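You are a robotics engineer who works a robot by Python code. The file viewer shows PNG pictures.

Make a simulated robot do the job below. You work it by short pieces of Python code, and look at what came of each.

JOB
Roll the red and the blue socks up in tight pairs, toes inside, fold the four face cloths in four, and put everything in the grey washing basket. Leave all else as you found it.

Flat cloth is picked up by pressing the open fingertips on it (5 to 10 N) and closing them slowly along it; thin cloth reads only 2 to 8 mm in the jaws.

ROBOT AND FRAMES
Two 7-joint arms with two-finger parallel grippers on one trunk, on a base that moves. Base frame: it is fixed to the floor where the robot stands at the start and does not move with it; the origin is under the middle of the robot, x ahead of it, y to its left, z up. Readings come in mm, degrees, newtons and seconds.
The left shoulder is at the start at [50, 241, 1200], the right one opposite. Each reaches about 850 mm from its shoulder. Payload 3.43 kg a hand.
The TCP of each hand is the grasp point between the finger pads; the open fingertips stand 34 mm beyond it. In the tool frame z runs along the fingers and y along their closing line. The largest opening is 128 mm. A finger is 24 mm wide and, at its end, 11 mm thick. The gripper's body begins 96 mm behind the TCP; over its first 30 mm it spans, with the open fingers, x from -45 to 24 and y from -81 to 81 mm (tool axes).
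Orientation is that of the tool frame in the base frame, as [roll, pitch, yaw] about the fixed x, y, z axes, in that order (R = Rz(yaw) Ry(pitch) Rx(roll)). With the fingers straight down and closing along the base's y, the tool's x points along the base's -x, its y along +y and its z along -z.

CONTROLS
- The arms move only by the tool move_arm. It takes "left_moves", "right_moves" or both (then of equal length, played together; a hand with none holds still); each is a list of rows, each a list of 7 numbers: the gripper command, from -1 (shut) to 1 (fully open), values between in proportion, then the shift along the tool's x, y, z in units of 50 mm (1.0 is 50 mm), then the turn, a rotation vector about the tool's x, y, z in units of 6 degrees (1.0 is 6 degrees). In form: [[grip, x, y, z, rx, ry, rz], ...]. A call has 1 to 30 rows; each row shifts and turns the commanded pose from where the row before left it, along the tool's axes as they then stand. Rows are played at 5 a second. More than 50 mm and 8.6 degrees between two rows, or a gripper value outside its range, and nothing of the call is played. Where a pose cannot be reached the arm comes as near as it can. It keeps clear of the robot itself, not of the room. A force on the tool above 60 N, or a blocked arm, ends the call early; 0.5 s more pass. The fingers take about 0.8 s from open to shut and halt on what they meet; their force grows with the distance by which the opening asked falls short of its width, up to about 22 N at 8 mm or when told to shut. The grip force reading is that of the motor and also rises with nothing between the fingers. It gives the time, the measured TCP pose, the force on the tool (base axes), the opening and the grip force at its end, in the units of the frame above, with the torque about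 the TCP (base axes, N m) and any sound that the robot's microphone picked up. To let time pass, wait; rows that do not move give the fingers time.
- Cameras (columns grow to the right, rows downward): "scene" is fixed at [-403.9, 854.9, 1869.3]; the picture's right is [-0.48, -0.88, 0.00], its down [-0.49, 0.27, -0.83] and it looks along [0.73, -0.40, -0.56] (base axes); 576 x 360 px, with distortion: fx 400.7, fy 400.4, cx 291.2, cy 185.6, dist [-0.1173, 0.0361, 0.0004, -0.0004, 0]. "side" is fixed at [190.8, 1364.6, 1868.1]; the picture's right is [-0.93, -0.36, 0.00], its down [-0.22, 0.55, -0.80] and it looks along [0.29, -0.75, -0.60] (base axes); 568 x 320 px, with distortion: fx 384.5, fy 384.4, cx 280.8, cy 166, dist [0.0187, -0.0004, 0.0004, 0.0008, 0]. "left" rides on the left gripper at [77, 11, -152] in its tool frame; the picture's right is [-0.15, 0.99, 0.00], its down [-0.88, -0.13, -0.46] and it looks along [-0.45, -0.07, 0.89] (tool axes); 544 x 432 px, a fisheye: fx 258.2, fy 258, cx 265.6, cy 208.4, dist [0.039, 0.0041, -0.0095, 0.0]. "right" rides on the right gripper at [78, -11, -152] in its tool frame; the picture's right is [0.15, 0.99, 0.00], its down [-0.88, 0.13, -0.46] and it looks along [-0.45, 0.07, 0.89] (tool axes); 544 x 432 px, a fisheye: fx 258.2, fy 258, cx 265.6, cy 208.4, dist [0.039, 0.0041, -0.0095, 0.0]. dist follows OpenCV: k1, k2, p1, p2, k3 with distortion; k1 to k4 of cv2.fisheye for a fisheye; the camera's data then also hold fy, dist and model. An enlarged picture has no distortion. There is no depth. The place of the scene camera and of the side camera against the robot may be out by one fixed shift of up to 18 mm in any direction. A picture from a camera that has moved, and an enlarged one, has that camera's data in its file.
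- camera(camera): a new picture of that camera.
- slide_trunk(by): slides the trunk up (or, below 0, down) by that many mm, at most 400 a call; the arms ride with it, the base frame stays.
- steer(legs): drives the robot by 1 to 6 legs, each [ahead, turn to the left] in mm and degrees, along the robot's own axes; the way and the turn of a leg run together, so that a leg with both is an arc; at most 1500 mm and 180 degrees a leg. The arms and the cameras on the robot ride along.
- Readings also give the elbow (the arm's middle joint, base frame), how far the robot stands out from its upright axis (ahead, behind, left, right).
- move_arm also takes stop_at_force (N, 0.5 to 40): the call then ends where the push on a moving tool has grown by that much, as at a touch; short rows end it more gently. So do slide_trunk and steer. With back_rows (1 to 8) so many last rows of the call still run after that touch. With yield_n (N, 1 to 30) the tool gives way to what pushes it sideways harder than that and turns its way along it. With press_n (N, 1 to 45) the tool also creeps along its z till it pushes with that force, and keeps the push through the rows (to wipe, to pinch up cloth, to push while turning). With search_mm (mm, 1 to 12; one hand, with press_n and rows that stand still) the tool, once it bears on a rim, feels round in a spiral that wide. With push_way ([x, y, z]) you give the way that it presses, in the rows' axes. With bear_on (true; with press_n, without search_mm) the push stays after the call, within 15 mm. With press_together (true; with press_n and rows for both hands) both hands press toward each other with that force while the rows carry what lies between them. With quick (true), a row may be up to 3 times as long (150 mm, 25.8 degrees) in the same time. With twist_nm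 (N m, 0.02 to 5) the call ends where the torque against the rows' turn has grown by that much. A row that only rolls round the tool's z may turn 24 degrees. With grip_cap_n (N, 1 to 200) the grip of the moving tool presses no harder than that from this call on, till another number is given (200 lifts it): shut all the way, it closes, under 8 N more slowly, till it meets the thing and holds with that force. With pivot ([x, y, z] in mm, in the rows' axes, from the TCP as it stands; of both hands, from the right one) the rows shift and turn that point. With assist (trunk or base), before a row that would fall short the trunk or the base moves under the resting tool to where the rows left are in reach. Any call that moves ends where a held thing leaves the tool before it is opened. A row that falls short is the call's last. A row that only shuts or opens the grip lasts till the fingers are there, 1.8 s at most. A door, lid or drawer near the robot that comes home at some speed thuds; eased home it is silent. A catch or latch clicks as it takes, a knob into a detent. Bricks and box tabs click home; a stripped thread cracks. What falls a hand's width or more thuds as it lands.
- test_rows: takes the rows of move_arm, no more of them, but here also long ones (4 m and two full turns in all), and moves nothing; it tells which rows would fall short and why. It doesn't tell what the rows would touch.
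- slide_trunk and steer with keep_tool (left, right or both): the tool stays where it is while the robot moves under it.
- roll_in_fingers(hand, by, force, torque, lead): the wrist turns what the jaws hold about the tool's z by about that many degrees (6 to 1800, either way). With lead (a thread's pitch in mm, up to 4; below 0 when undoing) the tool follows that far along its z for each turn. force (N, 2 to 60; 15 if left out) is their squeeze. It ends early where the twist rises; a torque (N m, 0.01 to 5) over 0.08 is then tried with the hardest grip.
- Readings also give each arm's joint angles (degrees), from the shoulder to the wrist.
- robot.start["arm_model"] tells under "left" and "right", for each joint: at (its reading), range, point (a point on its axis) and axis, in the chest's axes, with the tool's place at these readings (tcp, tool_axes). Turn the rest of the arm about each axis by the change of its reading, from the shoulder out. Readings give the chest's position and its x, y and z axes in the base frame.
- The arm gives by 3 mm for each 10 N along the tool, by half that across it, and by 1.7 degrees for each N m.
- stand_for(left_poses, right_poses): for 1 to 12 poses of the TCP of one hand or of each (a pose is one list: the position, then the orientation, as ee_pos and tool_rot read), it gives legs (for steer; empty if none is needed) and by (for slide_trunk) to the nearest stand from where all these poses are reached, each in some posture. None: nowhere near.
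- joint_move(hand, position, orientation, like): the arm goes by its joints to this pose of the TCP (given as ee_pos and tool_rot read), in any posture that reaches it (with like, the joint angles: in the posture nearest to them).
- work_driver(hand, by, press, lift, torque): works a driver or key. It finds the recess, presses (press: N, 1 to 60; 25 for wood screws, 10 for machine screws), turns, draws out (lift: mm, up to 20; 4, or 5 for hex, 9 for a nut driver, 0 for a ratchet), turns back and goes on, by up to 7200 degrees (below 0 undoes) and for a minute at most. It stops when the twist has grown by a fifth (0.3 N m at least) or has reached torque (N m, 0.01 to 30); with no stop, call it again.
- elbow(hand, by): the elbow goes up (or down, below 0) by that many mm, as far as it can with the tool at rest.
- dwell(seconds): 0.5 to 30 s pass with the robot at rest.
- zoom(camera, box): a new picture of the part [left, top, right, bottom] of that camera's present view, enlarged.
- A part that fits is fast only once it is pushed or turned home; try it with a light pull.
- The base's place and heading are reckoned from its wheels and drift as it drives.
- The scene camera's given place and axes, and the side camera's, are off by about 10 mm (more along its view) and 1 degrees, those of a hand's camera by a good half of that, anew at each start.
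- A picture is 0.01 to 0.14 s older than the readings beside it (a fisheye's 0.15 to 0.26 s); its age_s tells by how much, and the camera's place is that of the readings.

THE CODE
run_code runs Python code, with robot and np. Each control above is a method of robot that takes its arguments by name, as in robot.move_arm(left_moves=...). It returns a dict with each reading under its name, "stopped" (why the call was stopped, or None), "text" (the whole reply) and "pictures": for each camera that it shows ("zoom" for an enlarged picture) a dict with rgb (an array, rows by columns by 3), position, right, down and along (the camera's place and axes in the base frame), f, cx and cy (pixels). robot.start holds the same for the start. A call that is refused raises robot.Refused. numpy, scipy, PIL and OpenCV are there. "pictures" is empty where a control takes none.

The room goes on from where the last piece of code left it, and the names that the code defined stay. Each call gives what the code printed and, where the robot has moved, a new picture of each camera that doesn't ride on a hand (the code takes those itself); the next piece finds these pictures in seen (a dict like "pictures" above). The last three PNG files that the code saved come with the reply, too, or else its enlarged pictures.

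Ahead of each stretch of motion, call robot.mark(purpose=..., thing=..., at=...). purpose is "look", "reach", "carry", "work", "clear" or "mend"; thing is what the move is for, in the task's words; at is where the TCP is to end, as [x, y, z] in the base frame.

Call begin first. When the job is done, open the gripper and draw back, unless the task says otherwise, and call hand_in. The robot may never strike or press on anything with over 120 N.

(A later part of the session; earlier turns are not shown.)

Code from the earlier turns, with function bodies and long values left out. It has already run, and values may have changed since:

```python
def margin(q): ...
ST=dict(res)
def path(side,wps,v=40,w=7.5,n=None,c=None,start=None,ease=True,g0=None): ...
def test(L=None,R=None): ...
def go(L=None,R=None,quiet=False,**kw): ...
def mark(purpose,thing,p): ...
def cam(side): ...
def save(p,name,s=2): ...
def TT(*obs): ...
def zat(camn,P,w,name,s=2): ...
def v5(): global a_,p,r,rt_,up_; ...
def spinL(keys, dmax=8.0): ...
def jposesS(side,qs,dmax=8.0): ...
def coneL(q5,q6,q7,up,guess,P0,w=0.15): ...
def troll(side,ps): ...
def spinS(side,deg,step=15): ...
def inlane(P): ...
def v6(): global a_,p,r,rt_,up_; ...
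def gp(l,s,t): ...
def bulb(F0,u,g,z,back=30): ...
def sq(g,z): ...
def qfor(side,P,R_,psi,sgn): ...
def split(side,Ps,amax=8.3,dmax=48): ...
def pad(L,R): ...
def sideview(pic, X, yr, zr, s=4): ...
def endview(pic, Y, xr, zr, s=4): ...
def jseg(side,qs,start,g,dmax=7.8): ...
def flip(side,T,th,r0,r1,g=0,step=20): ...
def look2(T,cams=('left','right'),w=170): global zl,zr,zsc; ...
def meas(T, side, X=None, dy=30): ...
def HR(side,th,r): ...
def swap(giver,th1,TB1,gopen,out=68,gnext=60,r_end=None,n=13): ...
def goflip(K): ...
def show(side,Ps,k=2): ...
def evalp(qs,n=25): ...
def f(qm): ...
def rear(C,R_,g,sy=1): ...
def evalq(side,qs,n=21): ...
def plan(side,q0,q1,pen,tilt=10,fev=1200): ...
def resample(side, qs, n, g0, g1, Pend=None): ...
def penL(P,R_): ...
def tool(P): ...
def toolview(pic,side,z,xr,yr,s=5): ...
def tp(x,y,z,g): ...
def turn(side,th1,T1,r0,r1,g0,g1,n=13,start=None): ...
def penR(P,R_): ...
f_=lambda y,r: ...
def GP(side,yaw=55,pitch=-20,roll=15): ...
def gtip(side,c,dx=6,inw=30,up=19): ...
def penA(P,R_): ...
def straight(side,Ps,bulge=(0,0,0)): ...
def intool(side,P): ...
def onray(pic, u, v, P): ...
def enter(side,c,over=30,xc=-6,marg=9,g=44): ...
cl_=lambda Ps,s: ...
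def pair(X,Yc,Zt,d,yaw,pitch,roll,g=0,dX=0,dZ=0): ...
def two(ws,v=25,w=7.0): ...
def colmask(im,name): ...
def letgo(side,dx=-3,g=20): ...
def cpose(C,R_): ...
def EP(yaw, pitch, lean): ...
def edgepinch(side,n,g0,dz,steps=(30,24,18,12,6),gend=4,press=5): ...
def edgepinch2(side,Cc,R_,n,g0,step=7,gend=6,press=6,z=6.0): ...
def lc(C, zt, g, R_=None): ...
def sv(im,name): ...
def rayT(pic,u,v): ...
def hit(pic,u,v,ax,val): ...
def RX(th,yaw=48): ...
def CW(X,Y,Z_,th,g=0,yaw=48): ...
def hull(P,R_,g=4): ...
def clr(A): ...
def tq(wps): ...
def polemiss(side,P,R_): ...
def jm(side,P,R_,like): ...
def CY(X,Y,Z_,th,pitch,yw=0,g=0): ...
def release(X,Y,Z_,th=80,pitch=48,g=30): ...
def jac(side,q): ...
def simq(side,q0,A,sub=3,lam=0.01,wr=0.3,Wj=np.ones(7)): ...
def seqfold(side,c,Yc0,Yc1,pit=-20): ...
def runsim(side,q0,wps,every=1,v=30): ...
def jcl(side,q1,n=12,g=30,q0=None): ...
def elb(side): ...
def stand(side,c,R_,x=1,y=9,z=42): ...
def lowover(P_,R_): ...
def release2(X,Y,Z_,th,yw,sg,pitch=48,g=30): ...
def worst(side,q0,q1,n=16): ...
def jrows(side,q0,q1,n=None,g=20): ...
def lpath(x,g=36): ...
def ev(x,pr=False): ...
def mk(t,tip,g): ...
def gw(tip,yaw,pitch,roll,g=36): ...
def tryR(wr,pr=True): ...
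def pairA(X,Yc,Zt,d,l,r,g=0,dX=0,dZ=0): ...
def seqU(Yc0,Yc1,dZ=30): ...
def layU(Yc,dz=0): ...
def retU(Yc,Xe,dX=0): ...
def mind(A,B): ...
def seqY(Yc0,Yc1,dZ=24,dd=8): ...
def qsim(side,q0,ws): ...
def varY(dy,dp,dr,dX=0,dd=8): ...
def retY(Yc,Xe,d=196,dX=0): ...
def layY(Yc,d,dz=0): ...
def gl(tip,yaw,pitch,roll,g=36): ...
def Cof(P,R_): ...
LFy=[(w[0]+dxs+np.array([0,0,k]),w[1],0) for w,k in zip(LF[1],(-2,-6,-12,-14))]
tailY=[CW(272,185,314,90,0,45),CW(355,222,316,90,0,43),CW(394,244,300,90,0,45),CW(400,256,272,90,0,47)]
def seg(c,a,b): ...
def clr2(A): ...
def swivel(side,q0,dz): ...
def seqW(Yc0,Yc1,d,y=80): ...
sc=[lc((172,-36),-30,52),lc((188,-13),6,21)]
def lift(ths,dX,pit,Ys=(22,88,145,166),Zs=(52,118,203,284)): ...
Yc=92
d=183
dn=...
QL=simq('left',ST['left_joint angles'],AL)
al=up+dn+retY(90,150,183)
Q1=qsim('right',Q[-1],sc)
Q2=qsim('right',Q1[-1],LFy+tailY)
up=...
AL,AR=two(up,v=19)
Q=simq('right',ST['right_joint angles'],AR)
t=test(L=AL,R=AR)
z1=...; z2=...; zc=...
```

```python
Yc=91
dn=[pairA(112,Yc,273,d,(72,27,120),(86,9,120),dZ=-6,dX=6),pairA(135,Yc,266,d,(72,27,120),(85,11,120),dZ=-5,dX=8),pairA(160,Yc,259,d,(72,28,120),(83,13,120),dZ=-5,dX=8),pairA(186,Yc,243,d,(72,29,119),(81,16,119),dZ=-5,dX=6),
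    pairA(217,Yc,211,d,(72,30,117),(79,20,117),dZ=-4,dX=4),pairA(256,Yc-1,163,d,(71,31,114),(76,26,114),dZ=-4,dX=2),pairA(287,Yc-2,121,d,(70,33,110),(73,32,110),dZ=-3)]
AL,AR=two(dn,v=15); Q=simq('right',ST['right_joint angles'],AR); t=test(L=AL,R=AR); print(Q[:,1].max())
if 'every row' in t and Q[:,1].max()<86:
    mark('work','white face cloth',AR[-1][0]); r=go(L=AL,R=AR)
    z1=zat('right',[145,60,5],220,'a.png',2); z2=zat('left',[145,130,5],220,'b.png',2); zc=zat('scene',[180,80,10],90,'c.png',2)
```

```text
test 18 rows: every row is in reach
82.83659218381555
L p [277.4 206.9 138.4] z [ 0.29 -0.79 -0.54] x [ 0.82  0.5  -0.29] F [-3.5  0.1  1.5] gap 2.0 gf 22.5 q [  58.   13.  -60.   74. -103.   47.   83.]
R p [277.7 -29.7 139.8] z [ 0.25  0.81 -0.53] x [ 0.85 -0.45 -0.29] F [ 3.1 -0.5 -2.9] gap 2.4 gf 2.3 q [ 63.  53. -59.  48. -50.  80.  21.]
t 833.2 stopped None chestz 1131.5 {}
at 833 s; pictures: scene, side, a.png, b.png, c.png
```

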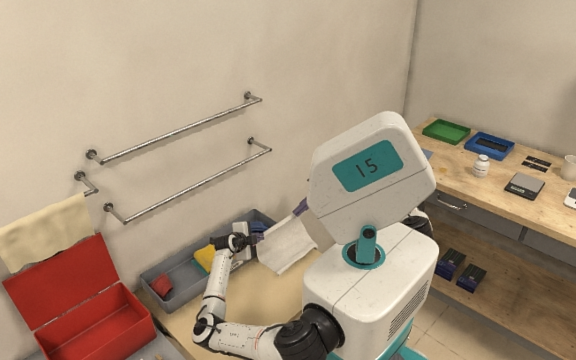

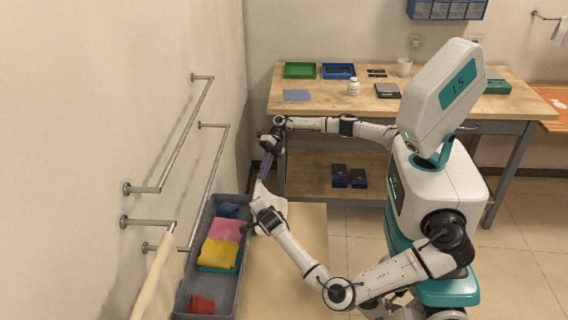

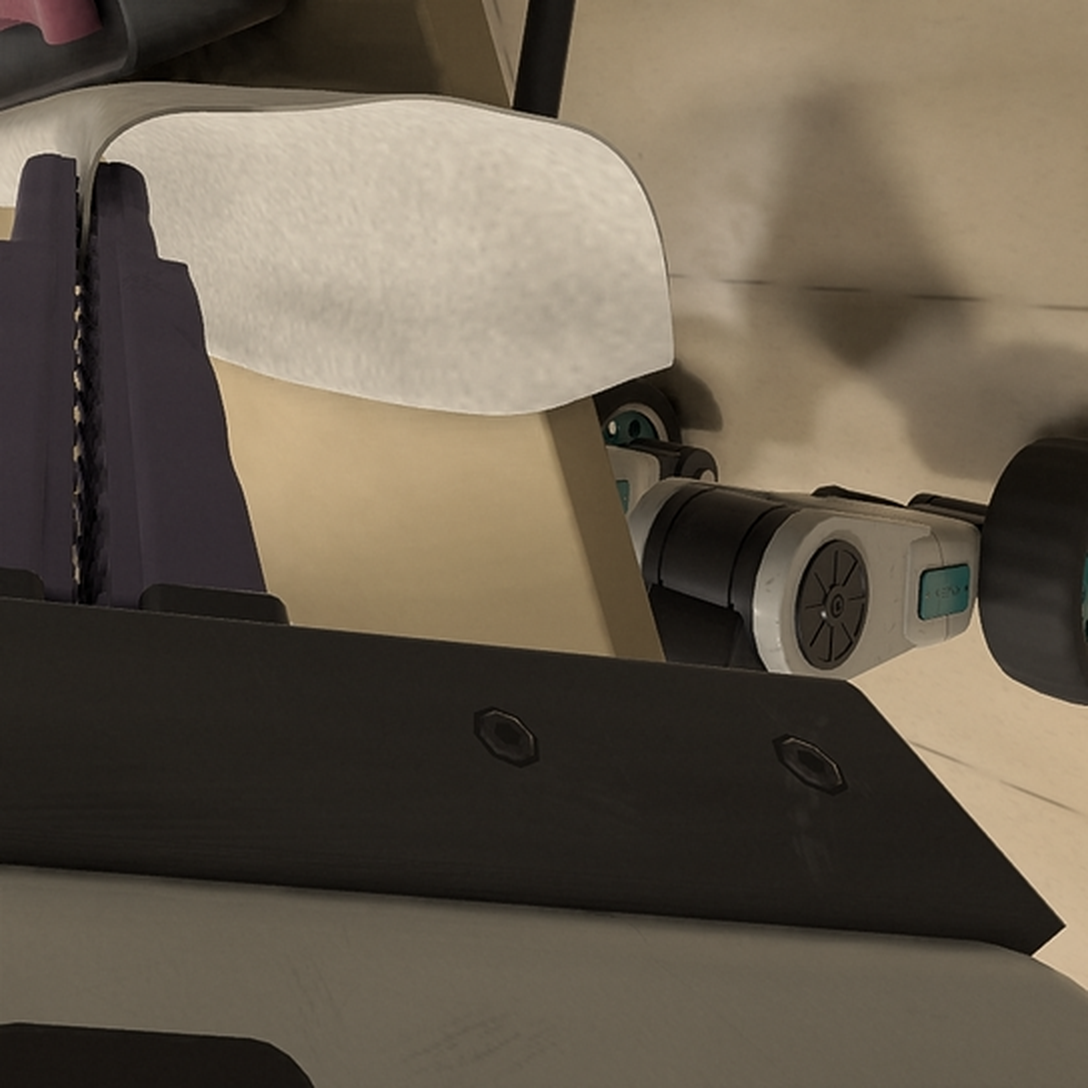

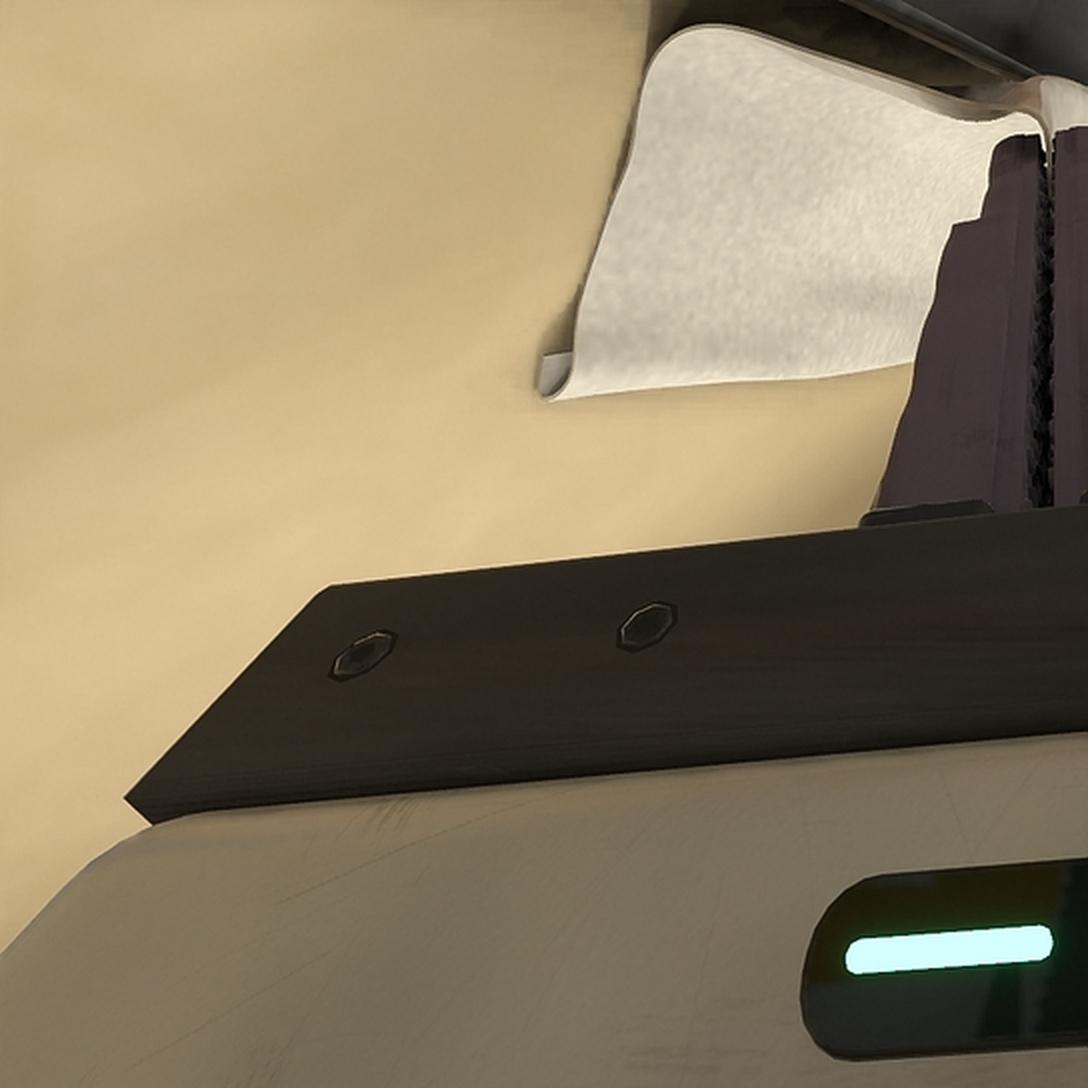

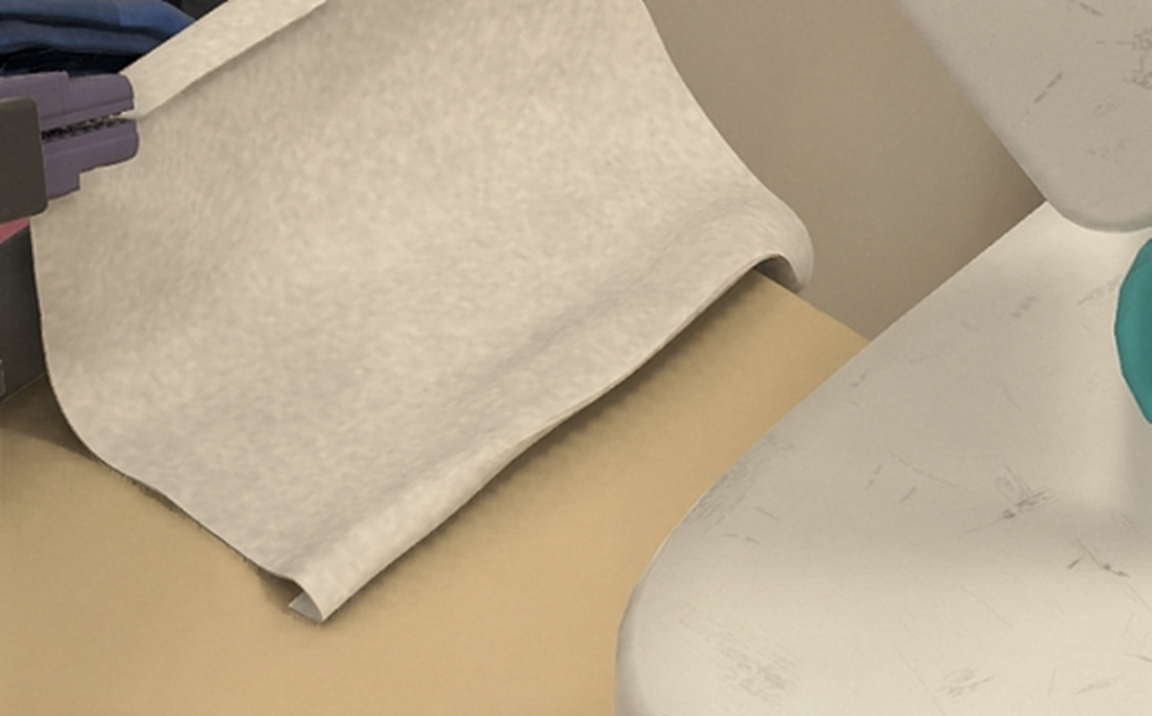

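```python
zs=zat('side',[400,320,30],80,'a.png',2); z3=zat('left',[175,190,8],50,'b.png',2); z4=zat('right',[175,-10,-5],80,'c.png',2)
print(hit(z2,541,354,2,5),hit(z2,548,400,2,10),hit(z2,800,379,2,10),hit(z2,650,65,2,8),hit(z1,500,414,2,10),hit(z1,300,383,2,10))
for y_ in(-15,-25,-35): print(hit(z1,673,364,1,y_))
```

```text
[187.1 203.3   5. ] [175.  200.6  10. ] [170.2  96.5  10. ] [273.3 201.3   8. ] [174.3  10.   10. ] [169.6 104.5  10. ]
[171.9 -15.  -35.8]
[180.5 -25.  -21.2]
[189.2 -35.   -6.5]
at 833 s; pictures: a.png, b.png, c.png
```

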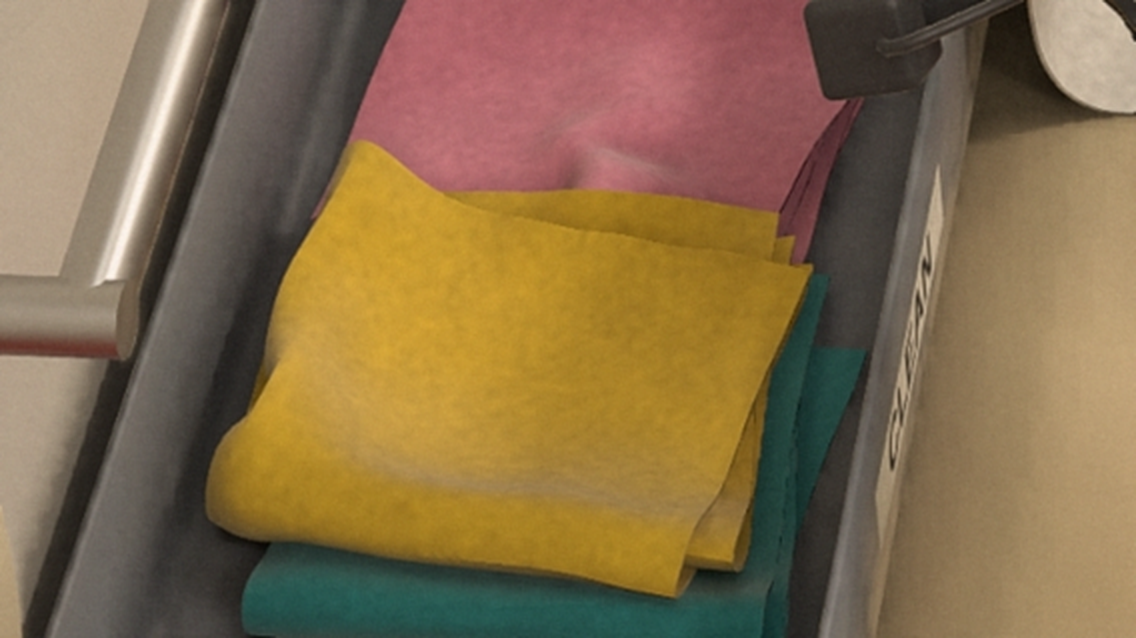

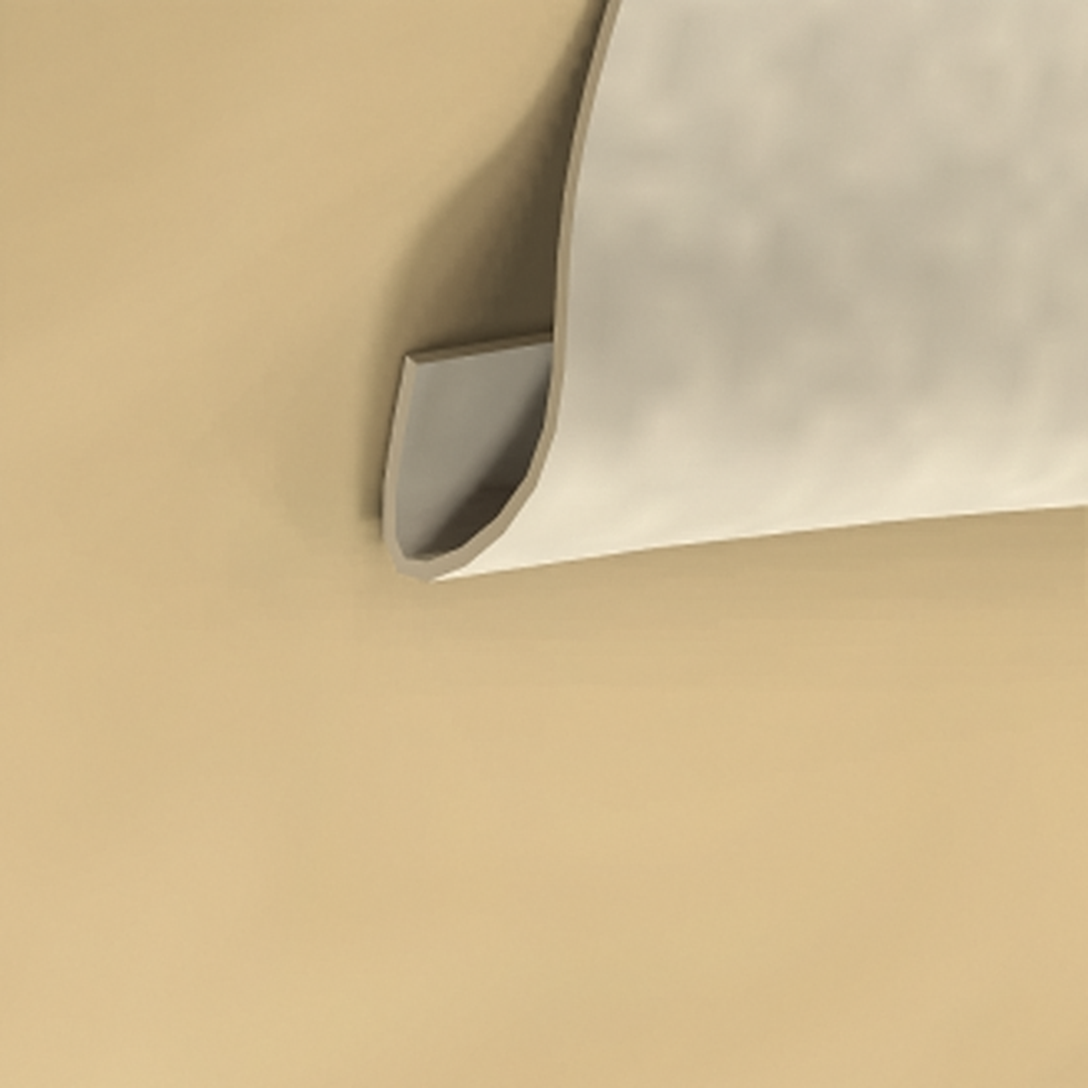

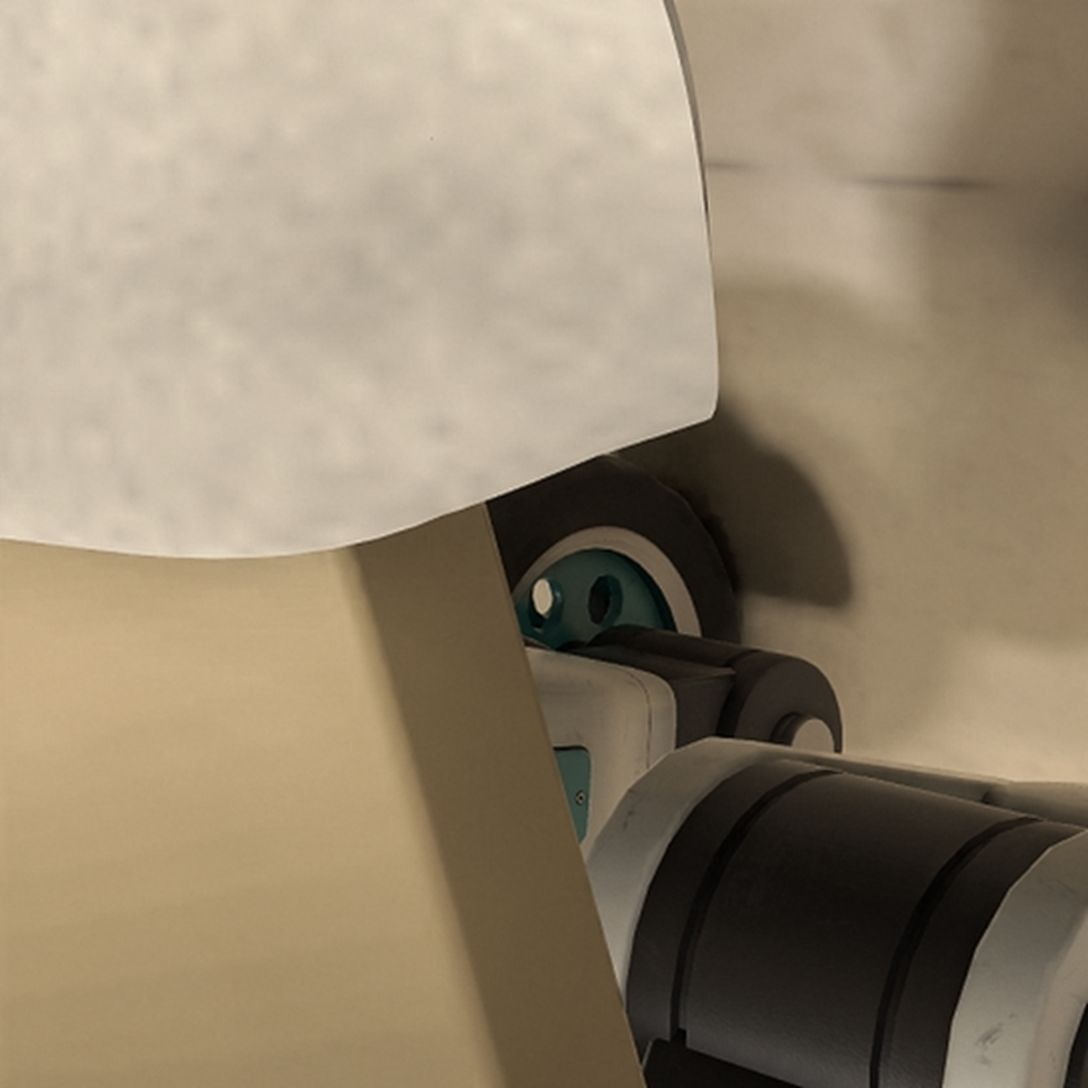

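```python
d=183; Yc=85.5; Xe=170
R_=[pairA(268,Yc+2,106,d,(70,34,105),(75,34,105)),pairA(229,Yc+1,81,d,(69,36,98),(78,36,98)),pairA(Xe+23,Yc,51,d,(68,38,92),(80,38,92)),pairA(Xe,Yc,25,d,(68,39,90),(80,39,90),dX=0)]
AL,AR=two(R_,v=16); t=test(L=AL,R=AR)
if 'every row' in t:
    mark('work','white face cloth',AR[-1][0]); r=go(L=AL,R=AR)
    z1=zat('right',[190,0,5],200,'a.png',2); z2=zat('left',[190,195,5],200,'b.png',2); zs=zat('side',[220,91,10],110,'c.png',2)
```

```text
test 11 rows: every row is in reach
L p [160.8 201.7  46.9] z [ 0.29 -0.72 -0.63] x [ 0.93  0.37 -0.01] F [-1.9  0.8  2.7] gap 2.0 gf 22.5 q [  48.   20.  -72.   96. -128.   44.   90.]
R p [164.9 -32.1  46.4] z [ 0.14  0.77 -0.63] x [ 0.98 -0.18  0.  ] F [ 2.3 -2.7 -1.9] gap 2.4 gf 2.5 q [ 43.  67. -58.  71. -49.  71.  -6.]
t 836.1 stopped None chestz 1131.5 {}
at 836 s; pictures: scene, side, a.png, b.png, c.png
```

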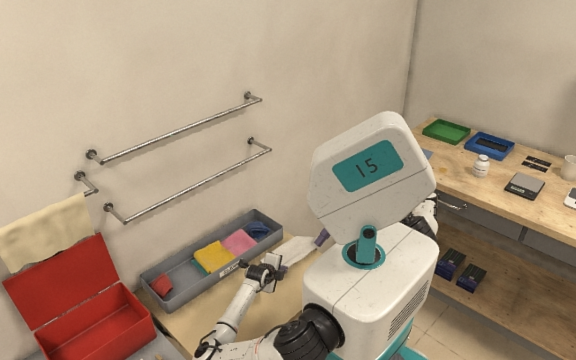

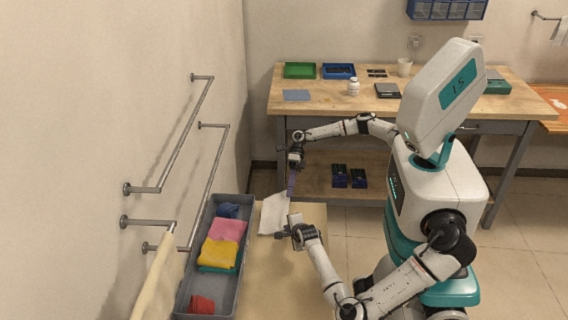

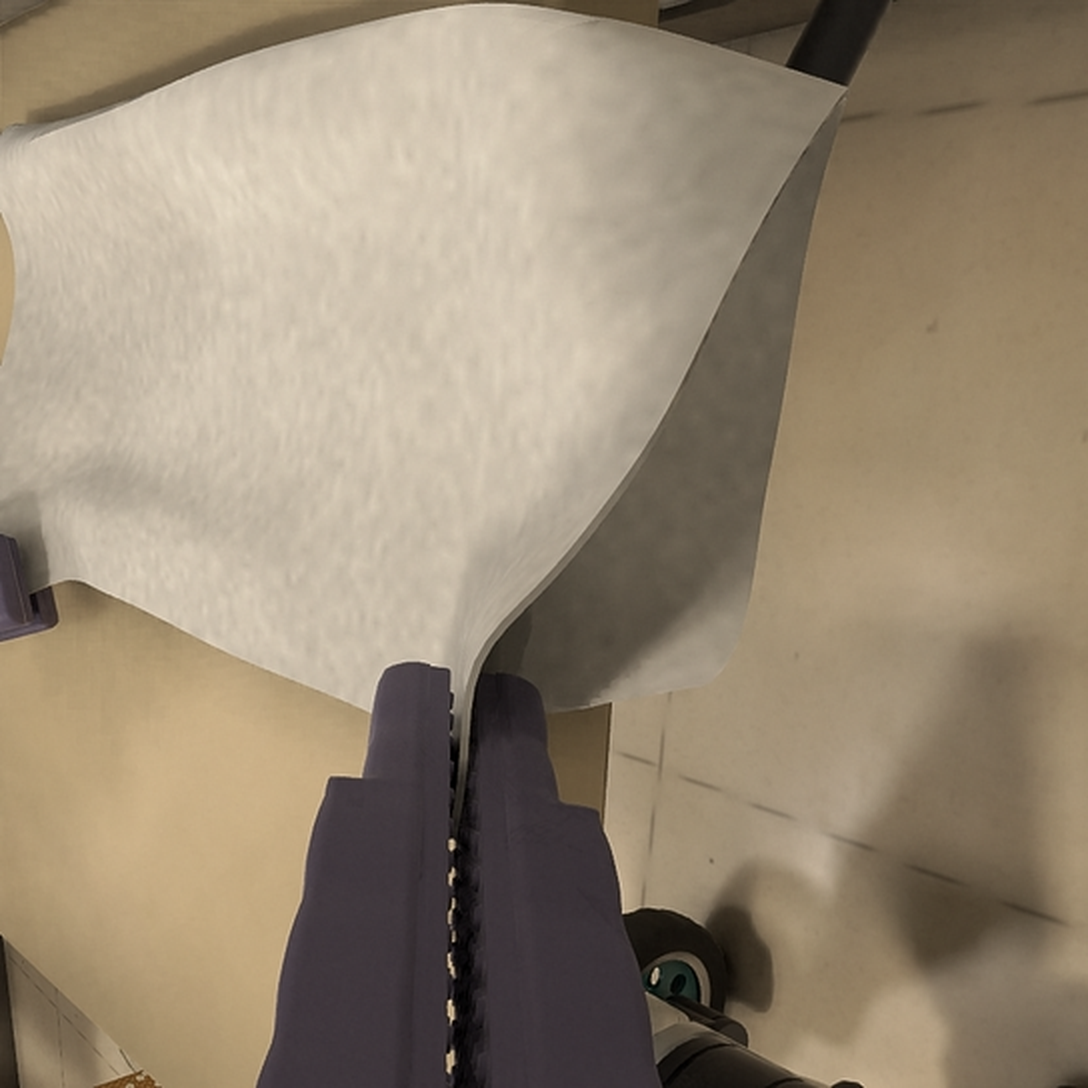

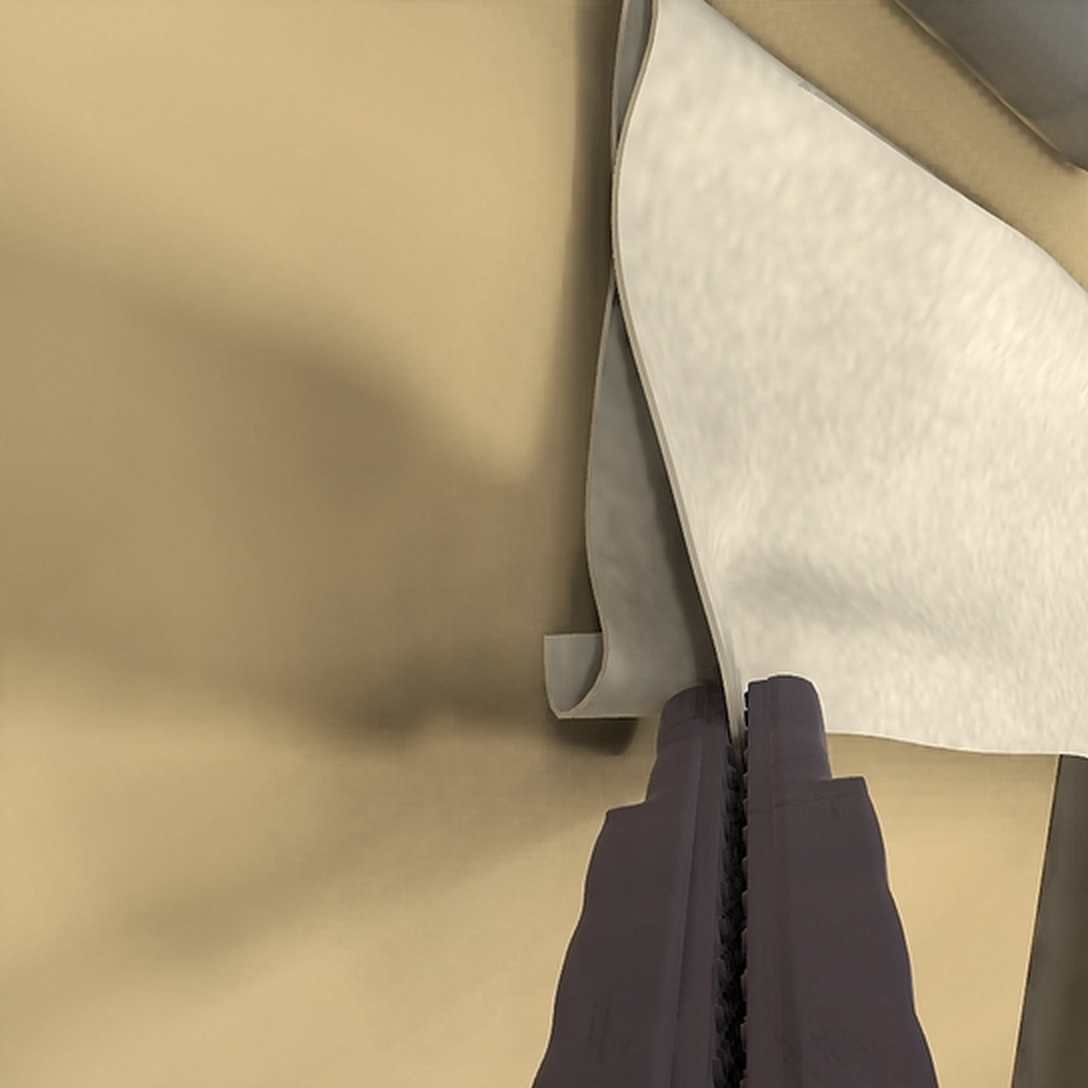

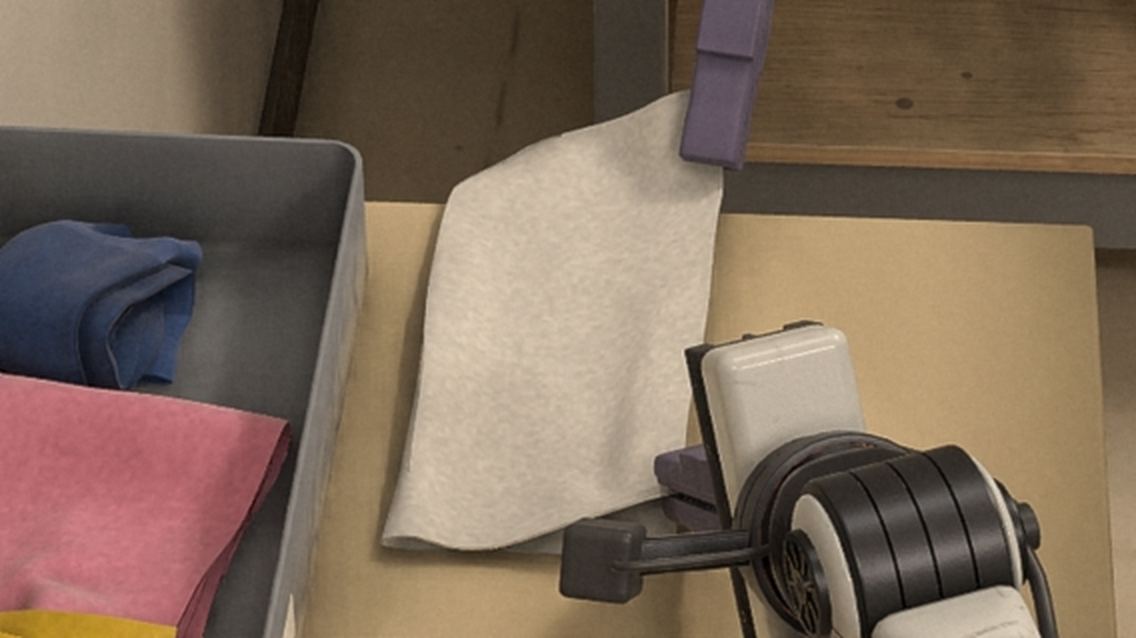

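```python
GL=letgo('left',dx=-3)[:9]; GR_=letgo('right',dx=-6)[:9]
wl_=[gl([160,320,105],62,34,84,30),gl([180,420,165],52,28,76)]
AL=path('left',wl_,v=28,w=7,start=GL[-1][:2],g0=20); AR=path('right',[lc((204,-38),-33,54)],v=20,w=6,start=GR_[-1][:2],g0=20)
P_=pad(GL+AL,GR_+AR); t=test(**P_); QL=simq('left',ST['left_joint angles'],P_['L']); QR=simq('right',ST['right_joint angles'],P_['R']); print(QL[-1].round(),min(map(margin,QL)),QR[-1].round(),QR[:,1].max())
show('right',GR_[-1:]+AR,2)
if 'every row' in t and QL[:,1].max()<84 and QR[:,1].max()<84:
    mark('clear','white face cloth',AR[-1][0]); r=go(**P_)
    z1=zat('right',[222,-20,0],200,'a.png',2); z2=zat('left',[222,150,5],130,'b.png',2); zs=zat('side',[220,91,10],110,'c.png',2)
```

```text
test 19 rows: every row is in reach
[  46.   68.  -59.  127. -111.   29.   80.] 17.49362022388034 [ 16.  51. -40.  45.  -4.  71. -40.] 70.66270620728523
[156. -49.  47.] z [ 0.14  0.77 -0.63] x [ 0.98 -0.18  0.  ] minZ 19.0 maxX 234.0 maxY -25.0
[166. -47.  38.] z [ 0.24  0.81 -0.54] x [ 0.96 -0.27  0.03] minZ 7.0 maxX 226.0 maxY -25.0
[179. -45.  26.] z [ 0.37  0.84 -0.4 ] x [ 0.92 -0.38  0.05] minZ -8.0 maxX 213.0 maxY -27.0
[192. -45.  14.] z [ 0.49  0.83 -0.26] x [ 0.87 -0.49  0.05] minZ -26.0 maxX 205.0 maxY -30.0
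[204. -45.   3.] z [ 0.6   0.79 -0.11] x [ 0.8  -0.6   0.03] minZ -58.0 maxX 215.0 maxY -34.0
[213. -46.  -6.] z [0.67 0.74 0.  ] x [ 0.74 -0.67  0.  ] minZ -81.0 maxX 222.0 maxY -38.0
L p [160.3 442.9 181.6] z [ 0.54 -0.69 -0.47] x [0.83 0.51 0.22] F [-4.1  0.8  2.9] gap 36.0 gf 0.0 q [  45.   68.  -57.  127. -112.   30.   80.]
R p [190.9 -71.6  -5.6] z [0.67 0.74 0.  ] x [ 0.74 -0.67  0.  ] F [ 5.  -2.  -3.5] gap 54.7 gf 0.0 q [ 17.  51. -42.  46.  -2.  71. -41.]
t 840.5 stopped None chestz 1131.1 {}
at 841 s; pictures: scene, side, a.png, b.png, c.png
```

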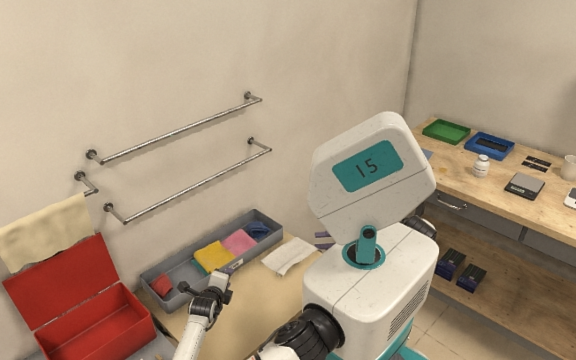

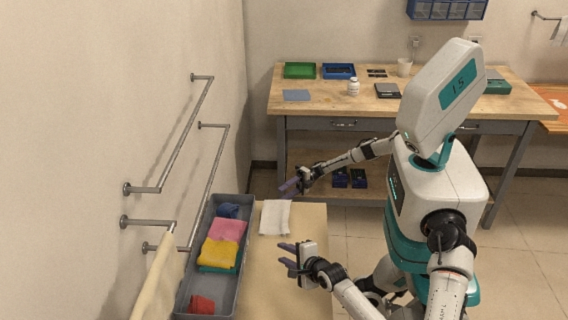

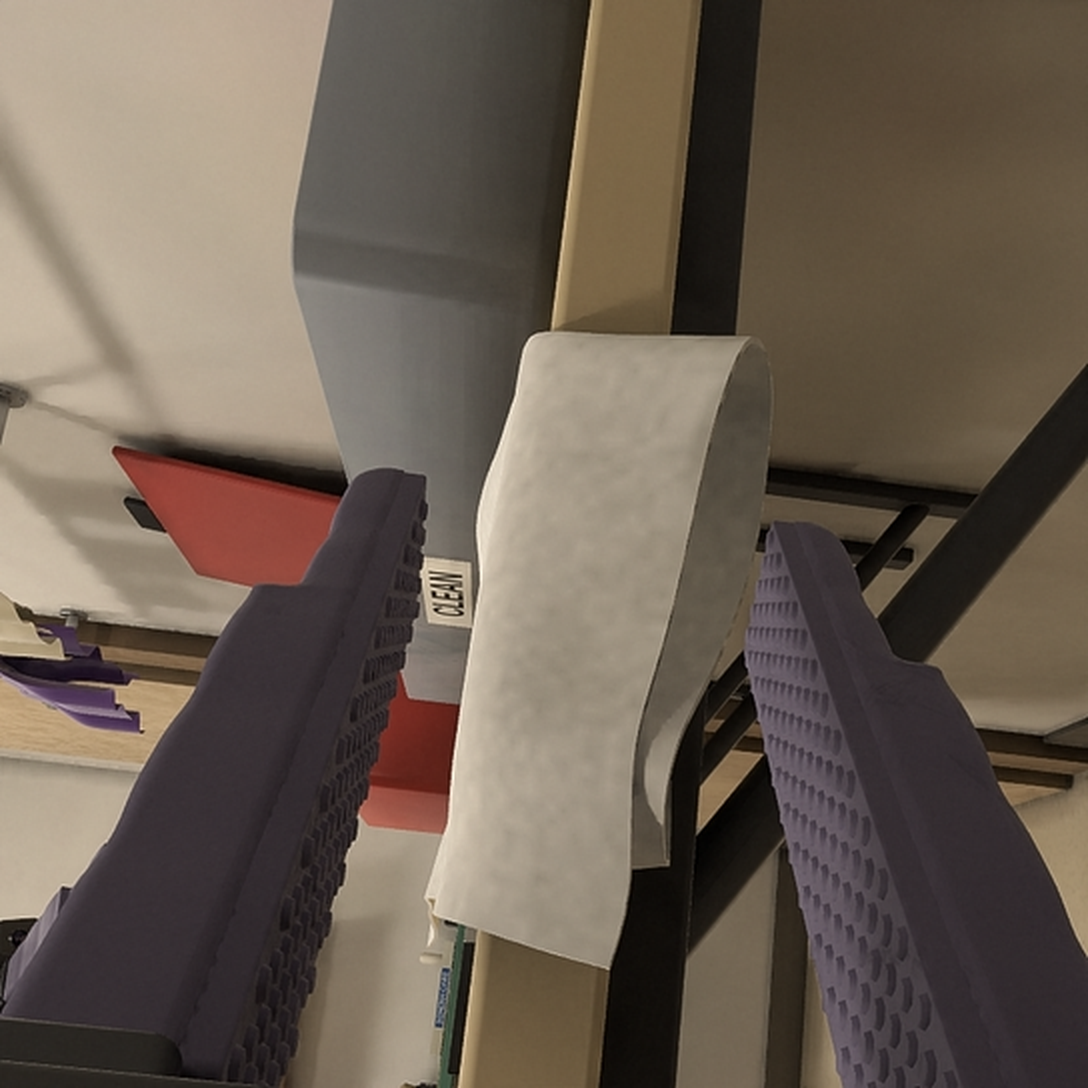

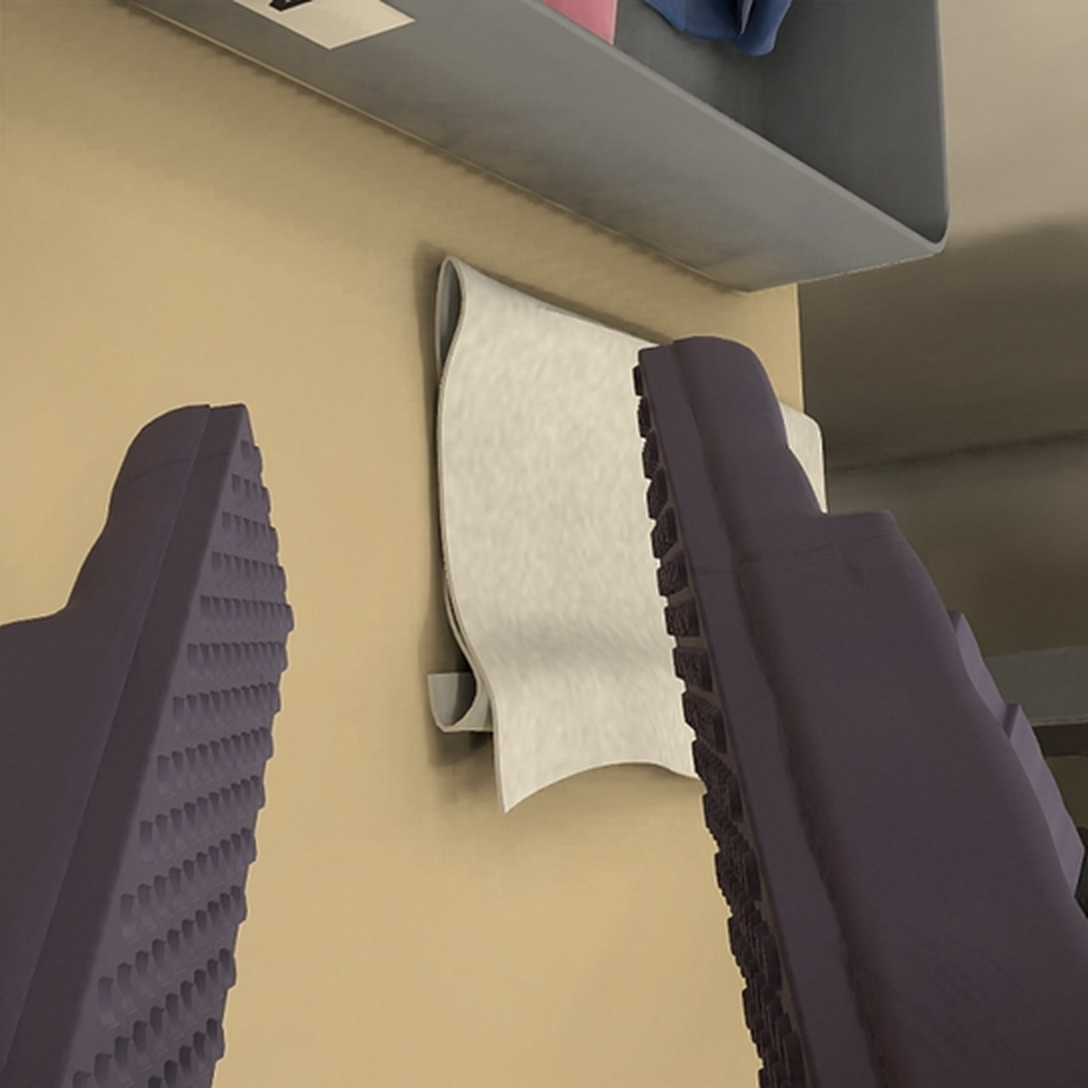

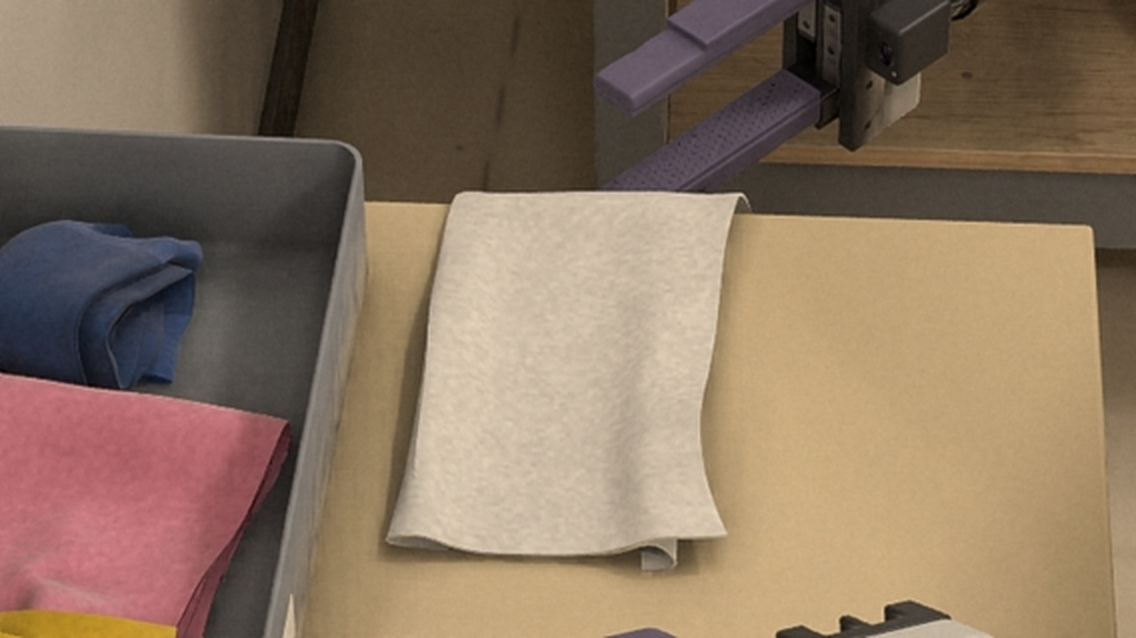

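```python
for nm,uv in (('fold',(750,338)),('low',(773,420)),('low',(765,520)),('low',(745,610)),('low',(700,715)),('low',(672,780)),('lowcorner',(668,866)),('top',(700,450)),('top',(668,600)),('top',(636,760)),('topcorner',(609,968))):
    print(nm,[hit(z1,*uv,1,y_).tolist() for y_ in (-5,-15,-25)])
z3=zat('right',[215,-15,-22],110,'a.png',2); zc=zat('scene',[215,20,0],60,'b.png',2)
print(hit(z2,428,675,2,5),hit(z2,505,811,2,16),hit(z2,450,258,2,10),hit(z2,442,500,2,7))
```

```text
fold [[280.4, -5.0, -34.7], [274.7, -15.0, -32.9], [269.0, -25.0, -31.1]]
low [[263.0, -5.0, -40.6], [258.1, -15.0, -38.5], [253.2, -25.0, -36.5]]
low [[241.6, -5.0, -40.4], [237.6, -15.0, -38.3], [233.7, -25.0, -36.3]]
low [[222.8, -5.0, -37.7], [219.7, -15.0, -35.8], [216.6, -25.0, -33.8]]
low [[201.4, -5.0, -30.6], [199.2, -15.0, -29.0], [197.0, -25.0, -27.4]]
low [[188.6, -5.0, -26.4], [187.0, -15.0, -25.0], [185.4, -25.0, -23.6]]
lowcorner [[173.0, -5.0, -27.0], [172.1, -15.0, -25.6], [171.1, -25.0, -24.1]]
top [[254.5, -5.0, -26.5], [250.0, -15.0, -25.0], [245.4, -25.0, -23.6]]
top [[222.9, -5.0, -22.8], [219.8, -15.0, -21.5], [216.6, -25.0, -20.2]]
top [[191.5, -5.0, -19.5], [189.8, -15.0, -18.3], [188.0, -25.0, -17.2]]
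topcorner [[154.2, -5.0, -18.1], [154.1, -15.0, -17.0], [154.0, -25.0, -15.9]]
[188.1 201.6   5. ] [156.8 188.6  16. ] [286.3 194.5  10. ] [228.9 196.7   7. ]
at 841 s; pictures: a.png, b.png
```

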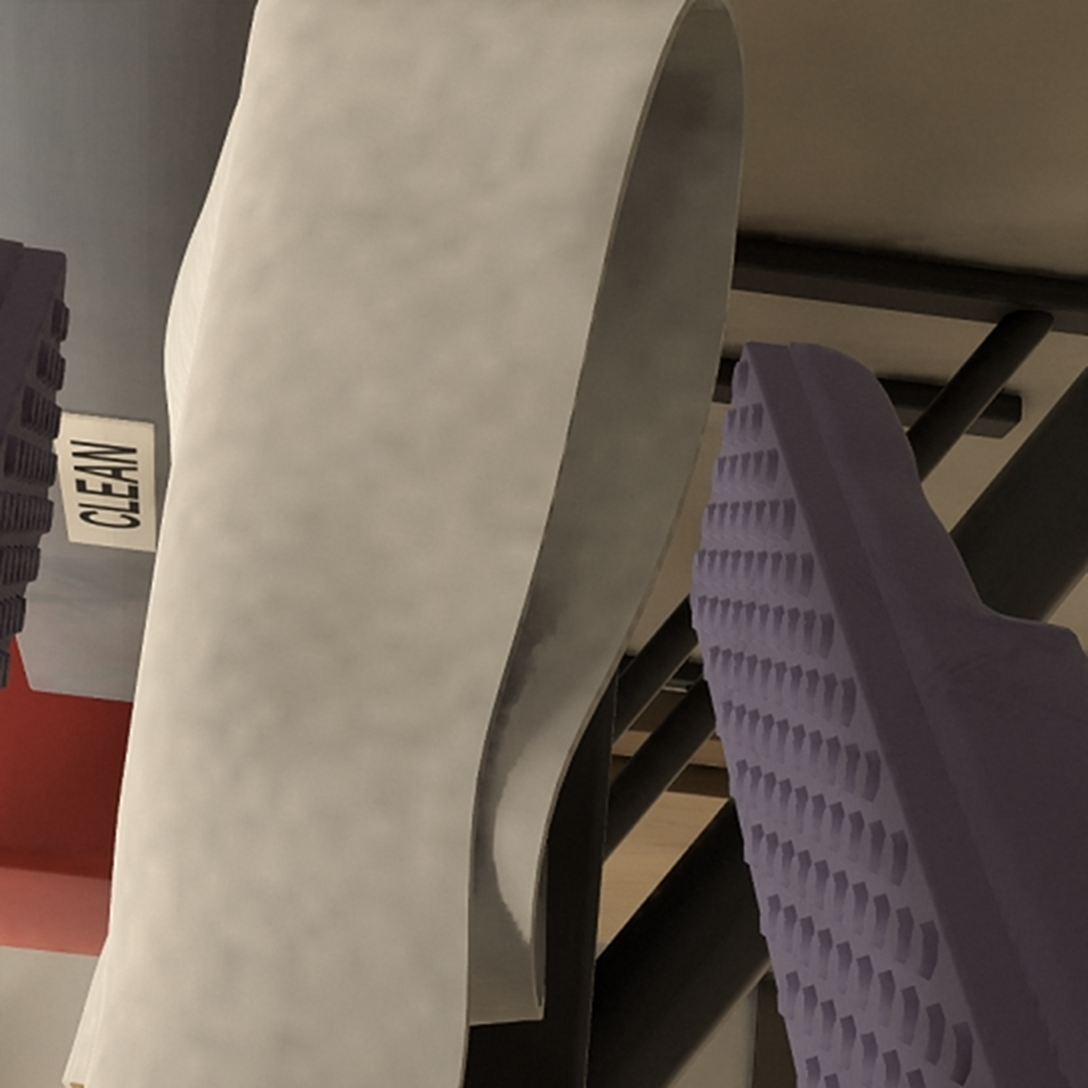

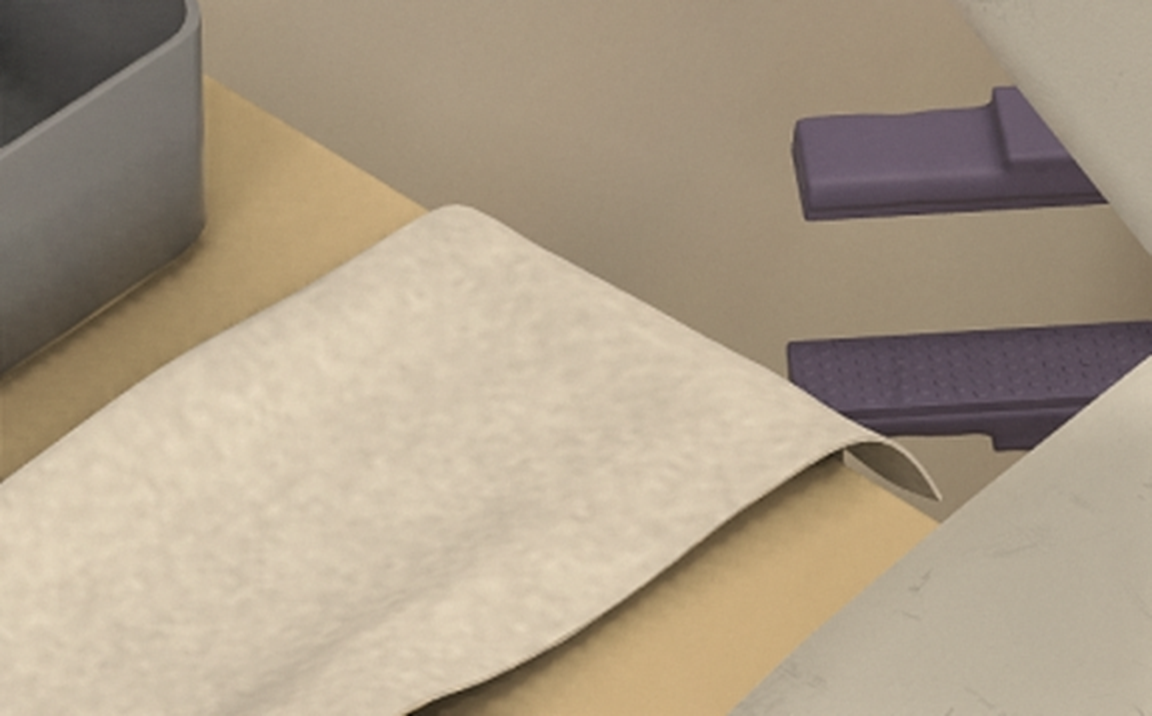

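```python
save(cam('right'),'a.png',2); z5=zat('right',[480,30,-120],200,'b.png',2)
for y_ in (10,20,30,40): print(y_,hit(z1,757,100,1,y_),hit(z1,690,1000,1,y_),hit(z1,1088,365,1,y_),hit(z1,697,835,1,y_))
```

```text
10 [349.2  10.  -34.9] [150.1  10.  -35.5] [ 293.8   10.  -113.4] [180.9  10.  -34.4]
20 [357.3  20.  -36.6] [150.   20.  -37.2] [ 299.7   20.  -118.4] [182.1  20.  -36. ]
30 [365.5  30.  -38.3] [149.9  30.  -38.9] [ 305.5   30.  -123.3] [183.3  30.  -37.7]
40 [373.6  40.  -40. ] [149.9  40.  -40.7] [ 311.4   40.  -128.3] [184.5  40.  -39.4]
at 841 s; pictures: a.png, b.png
```

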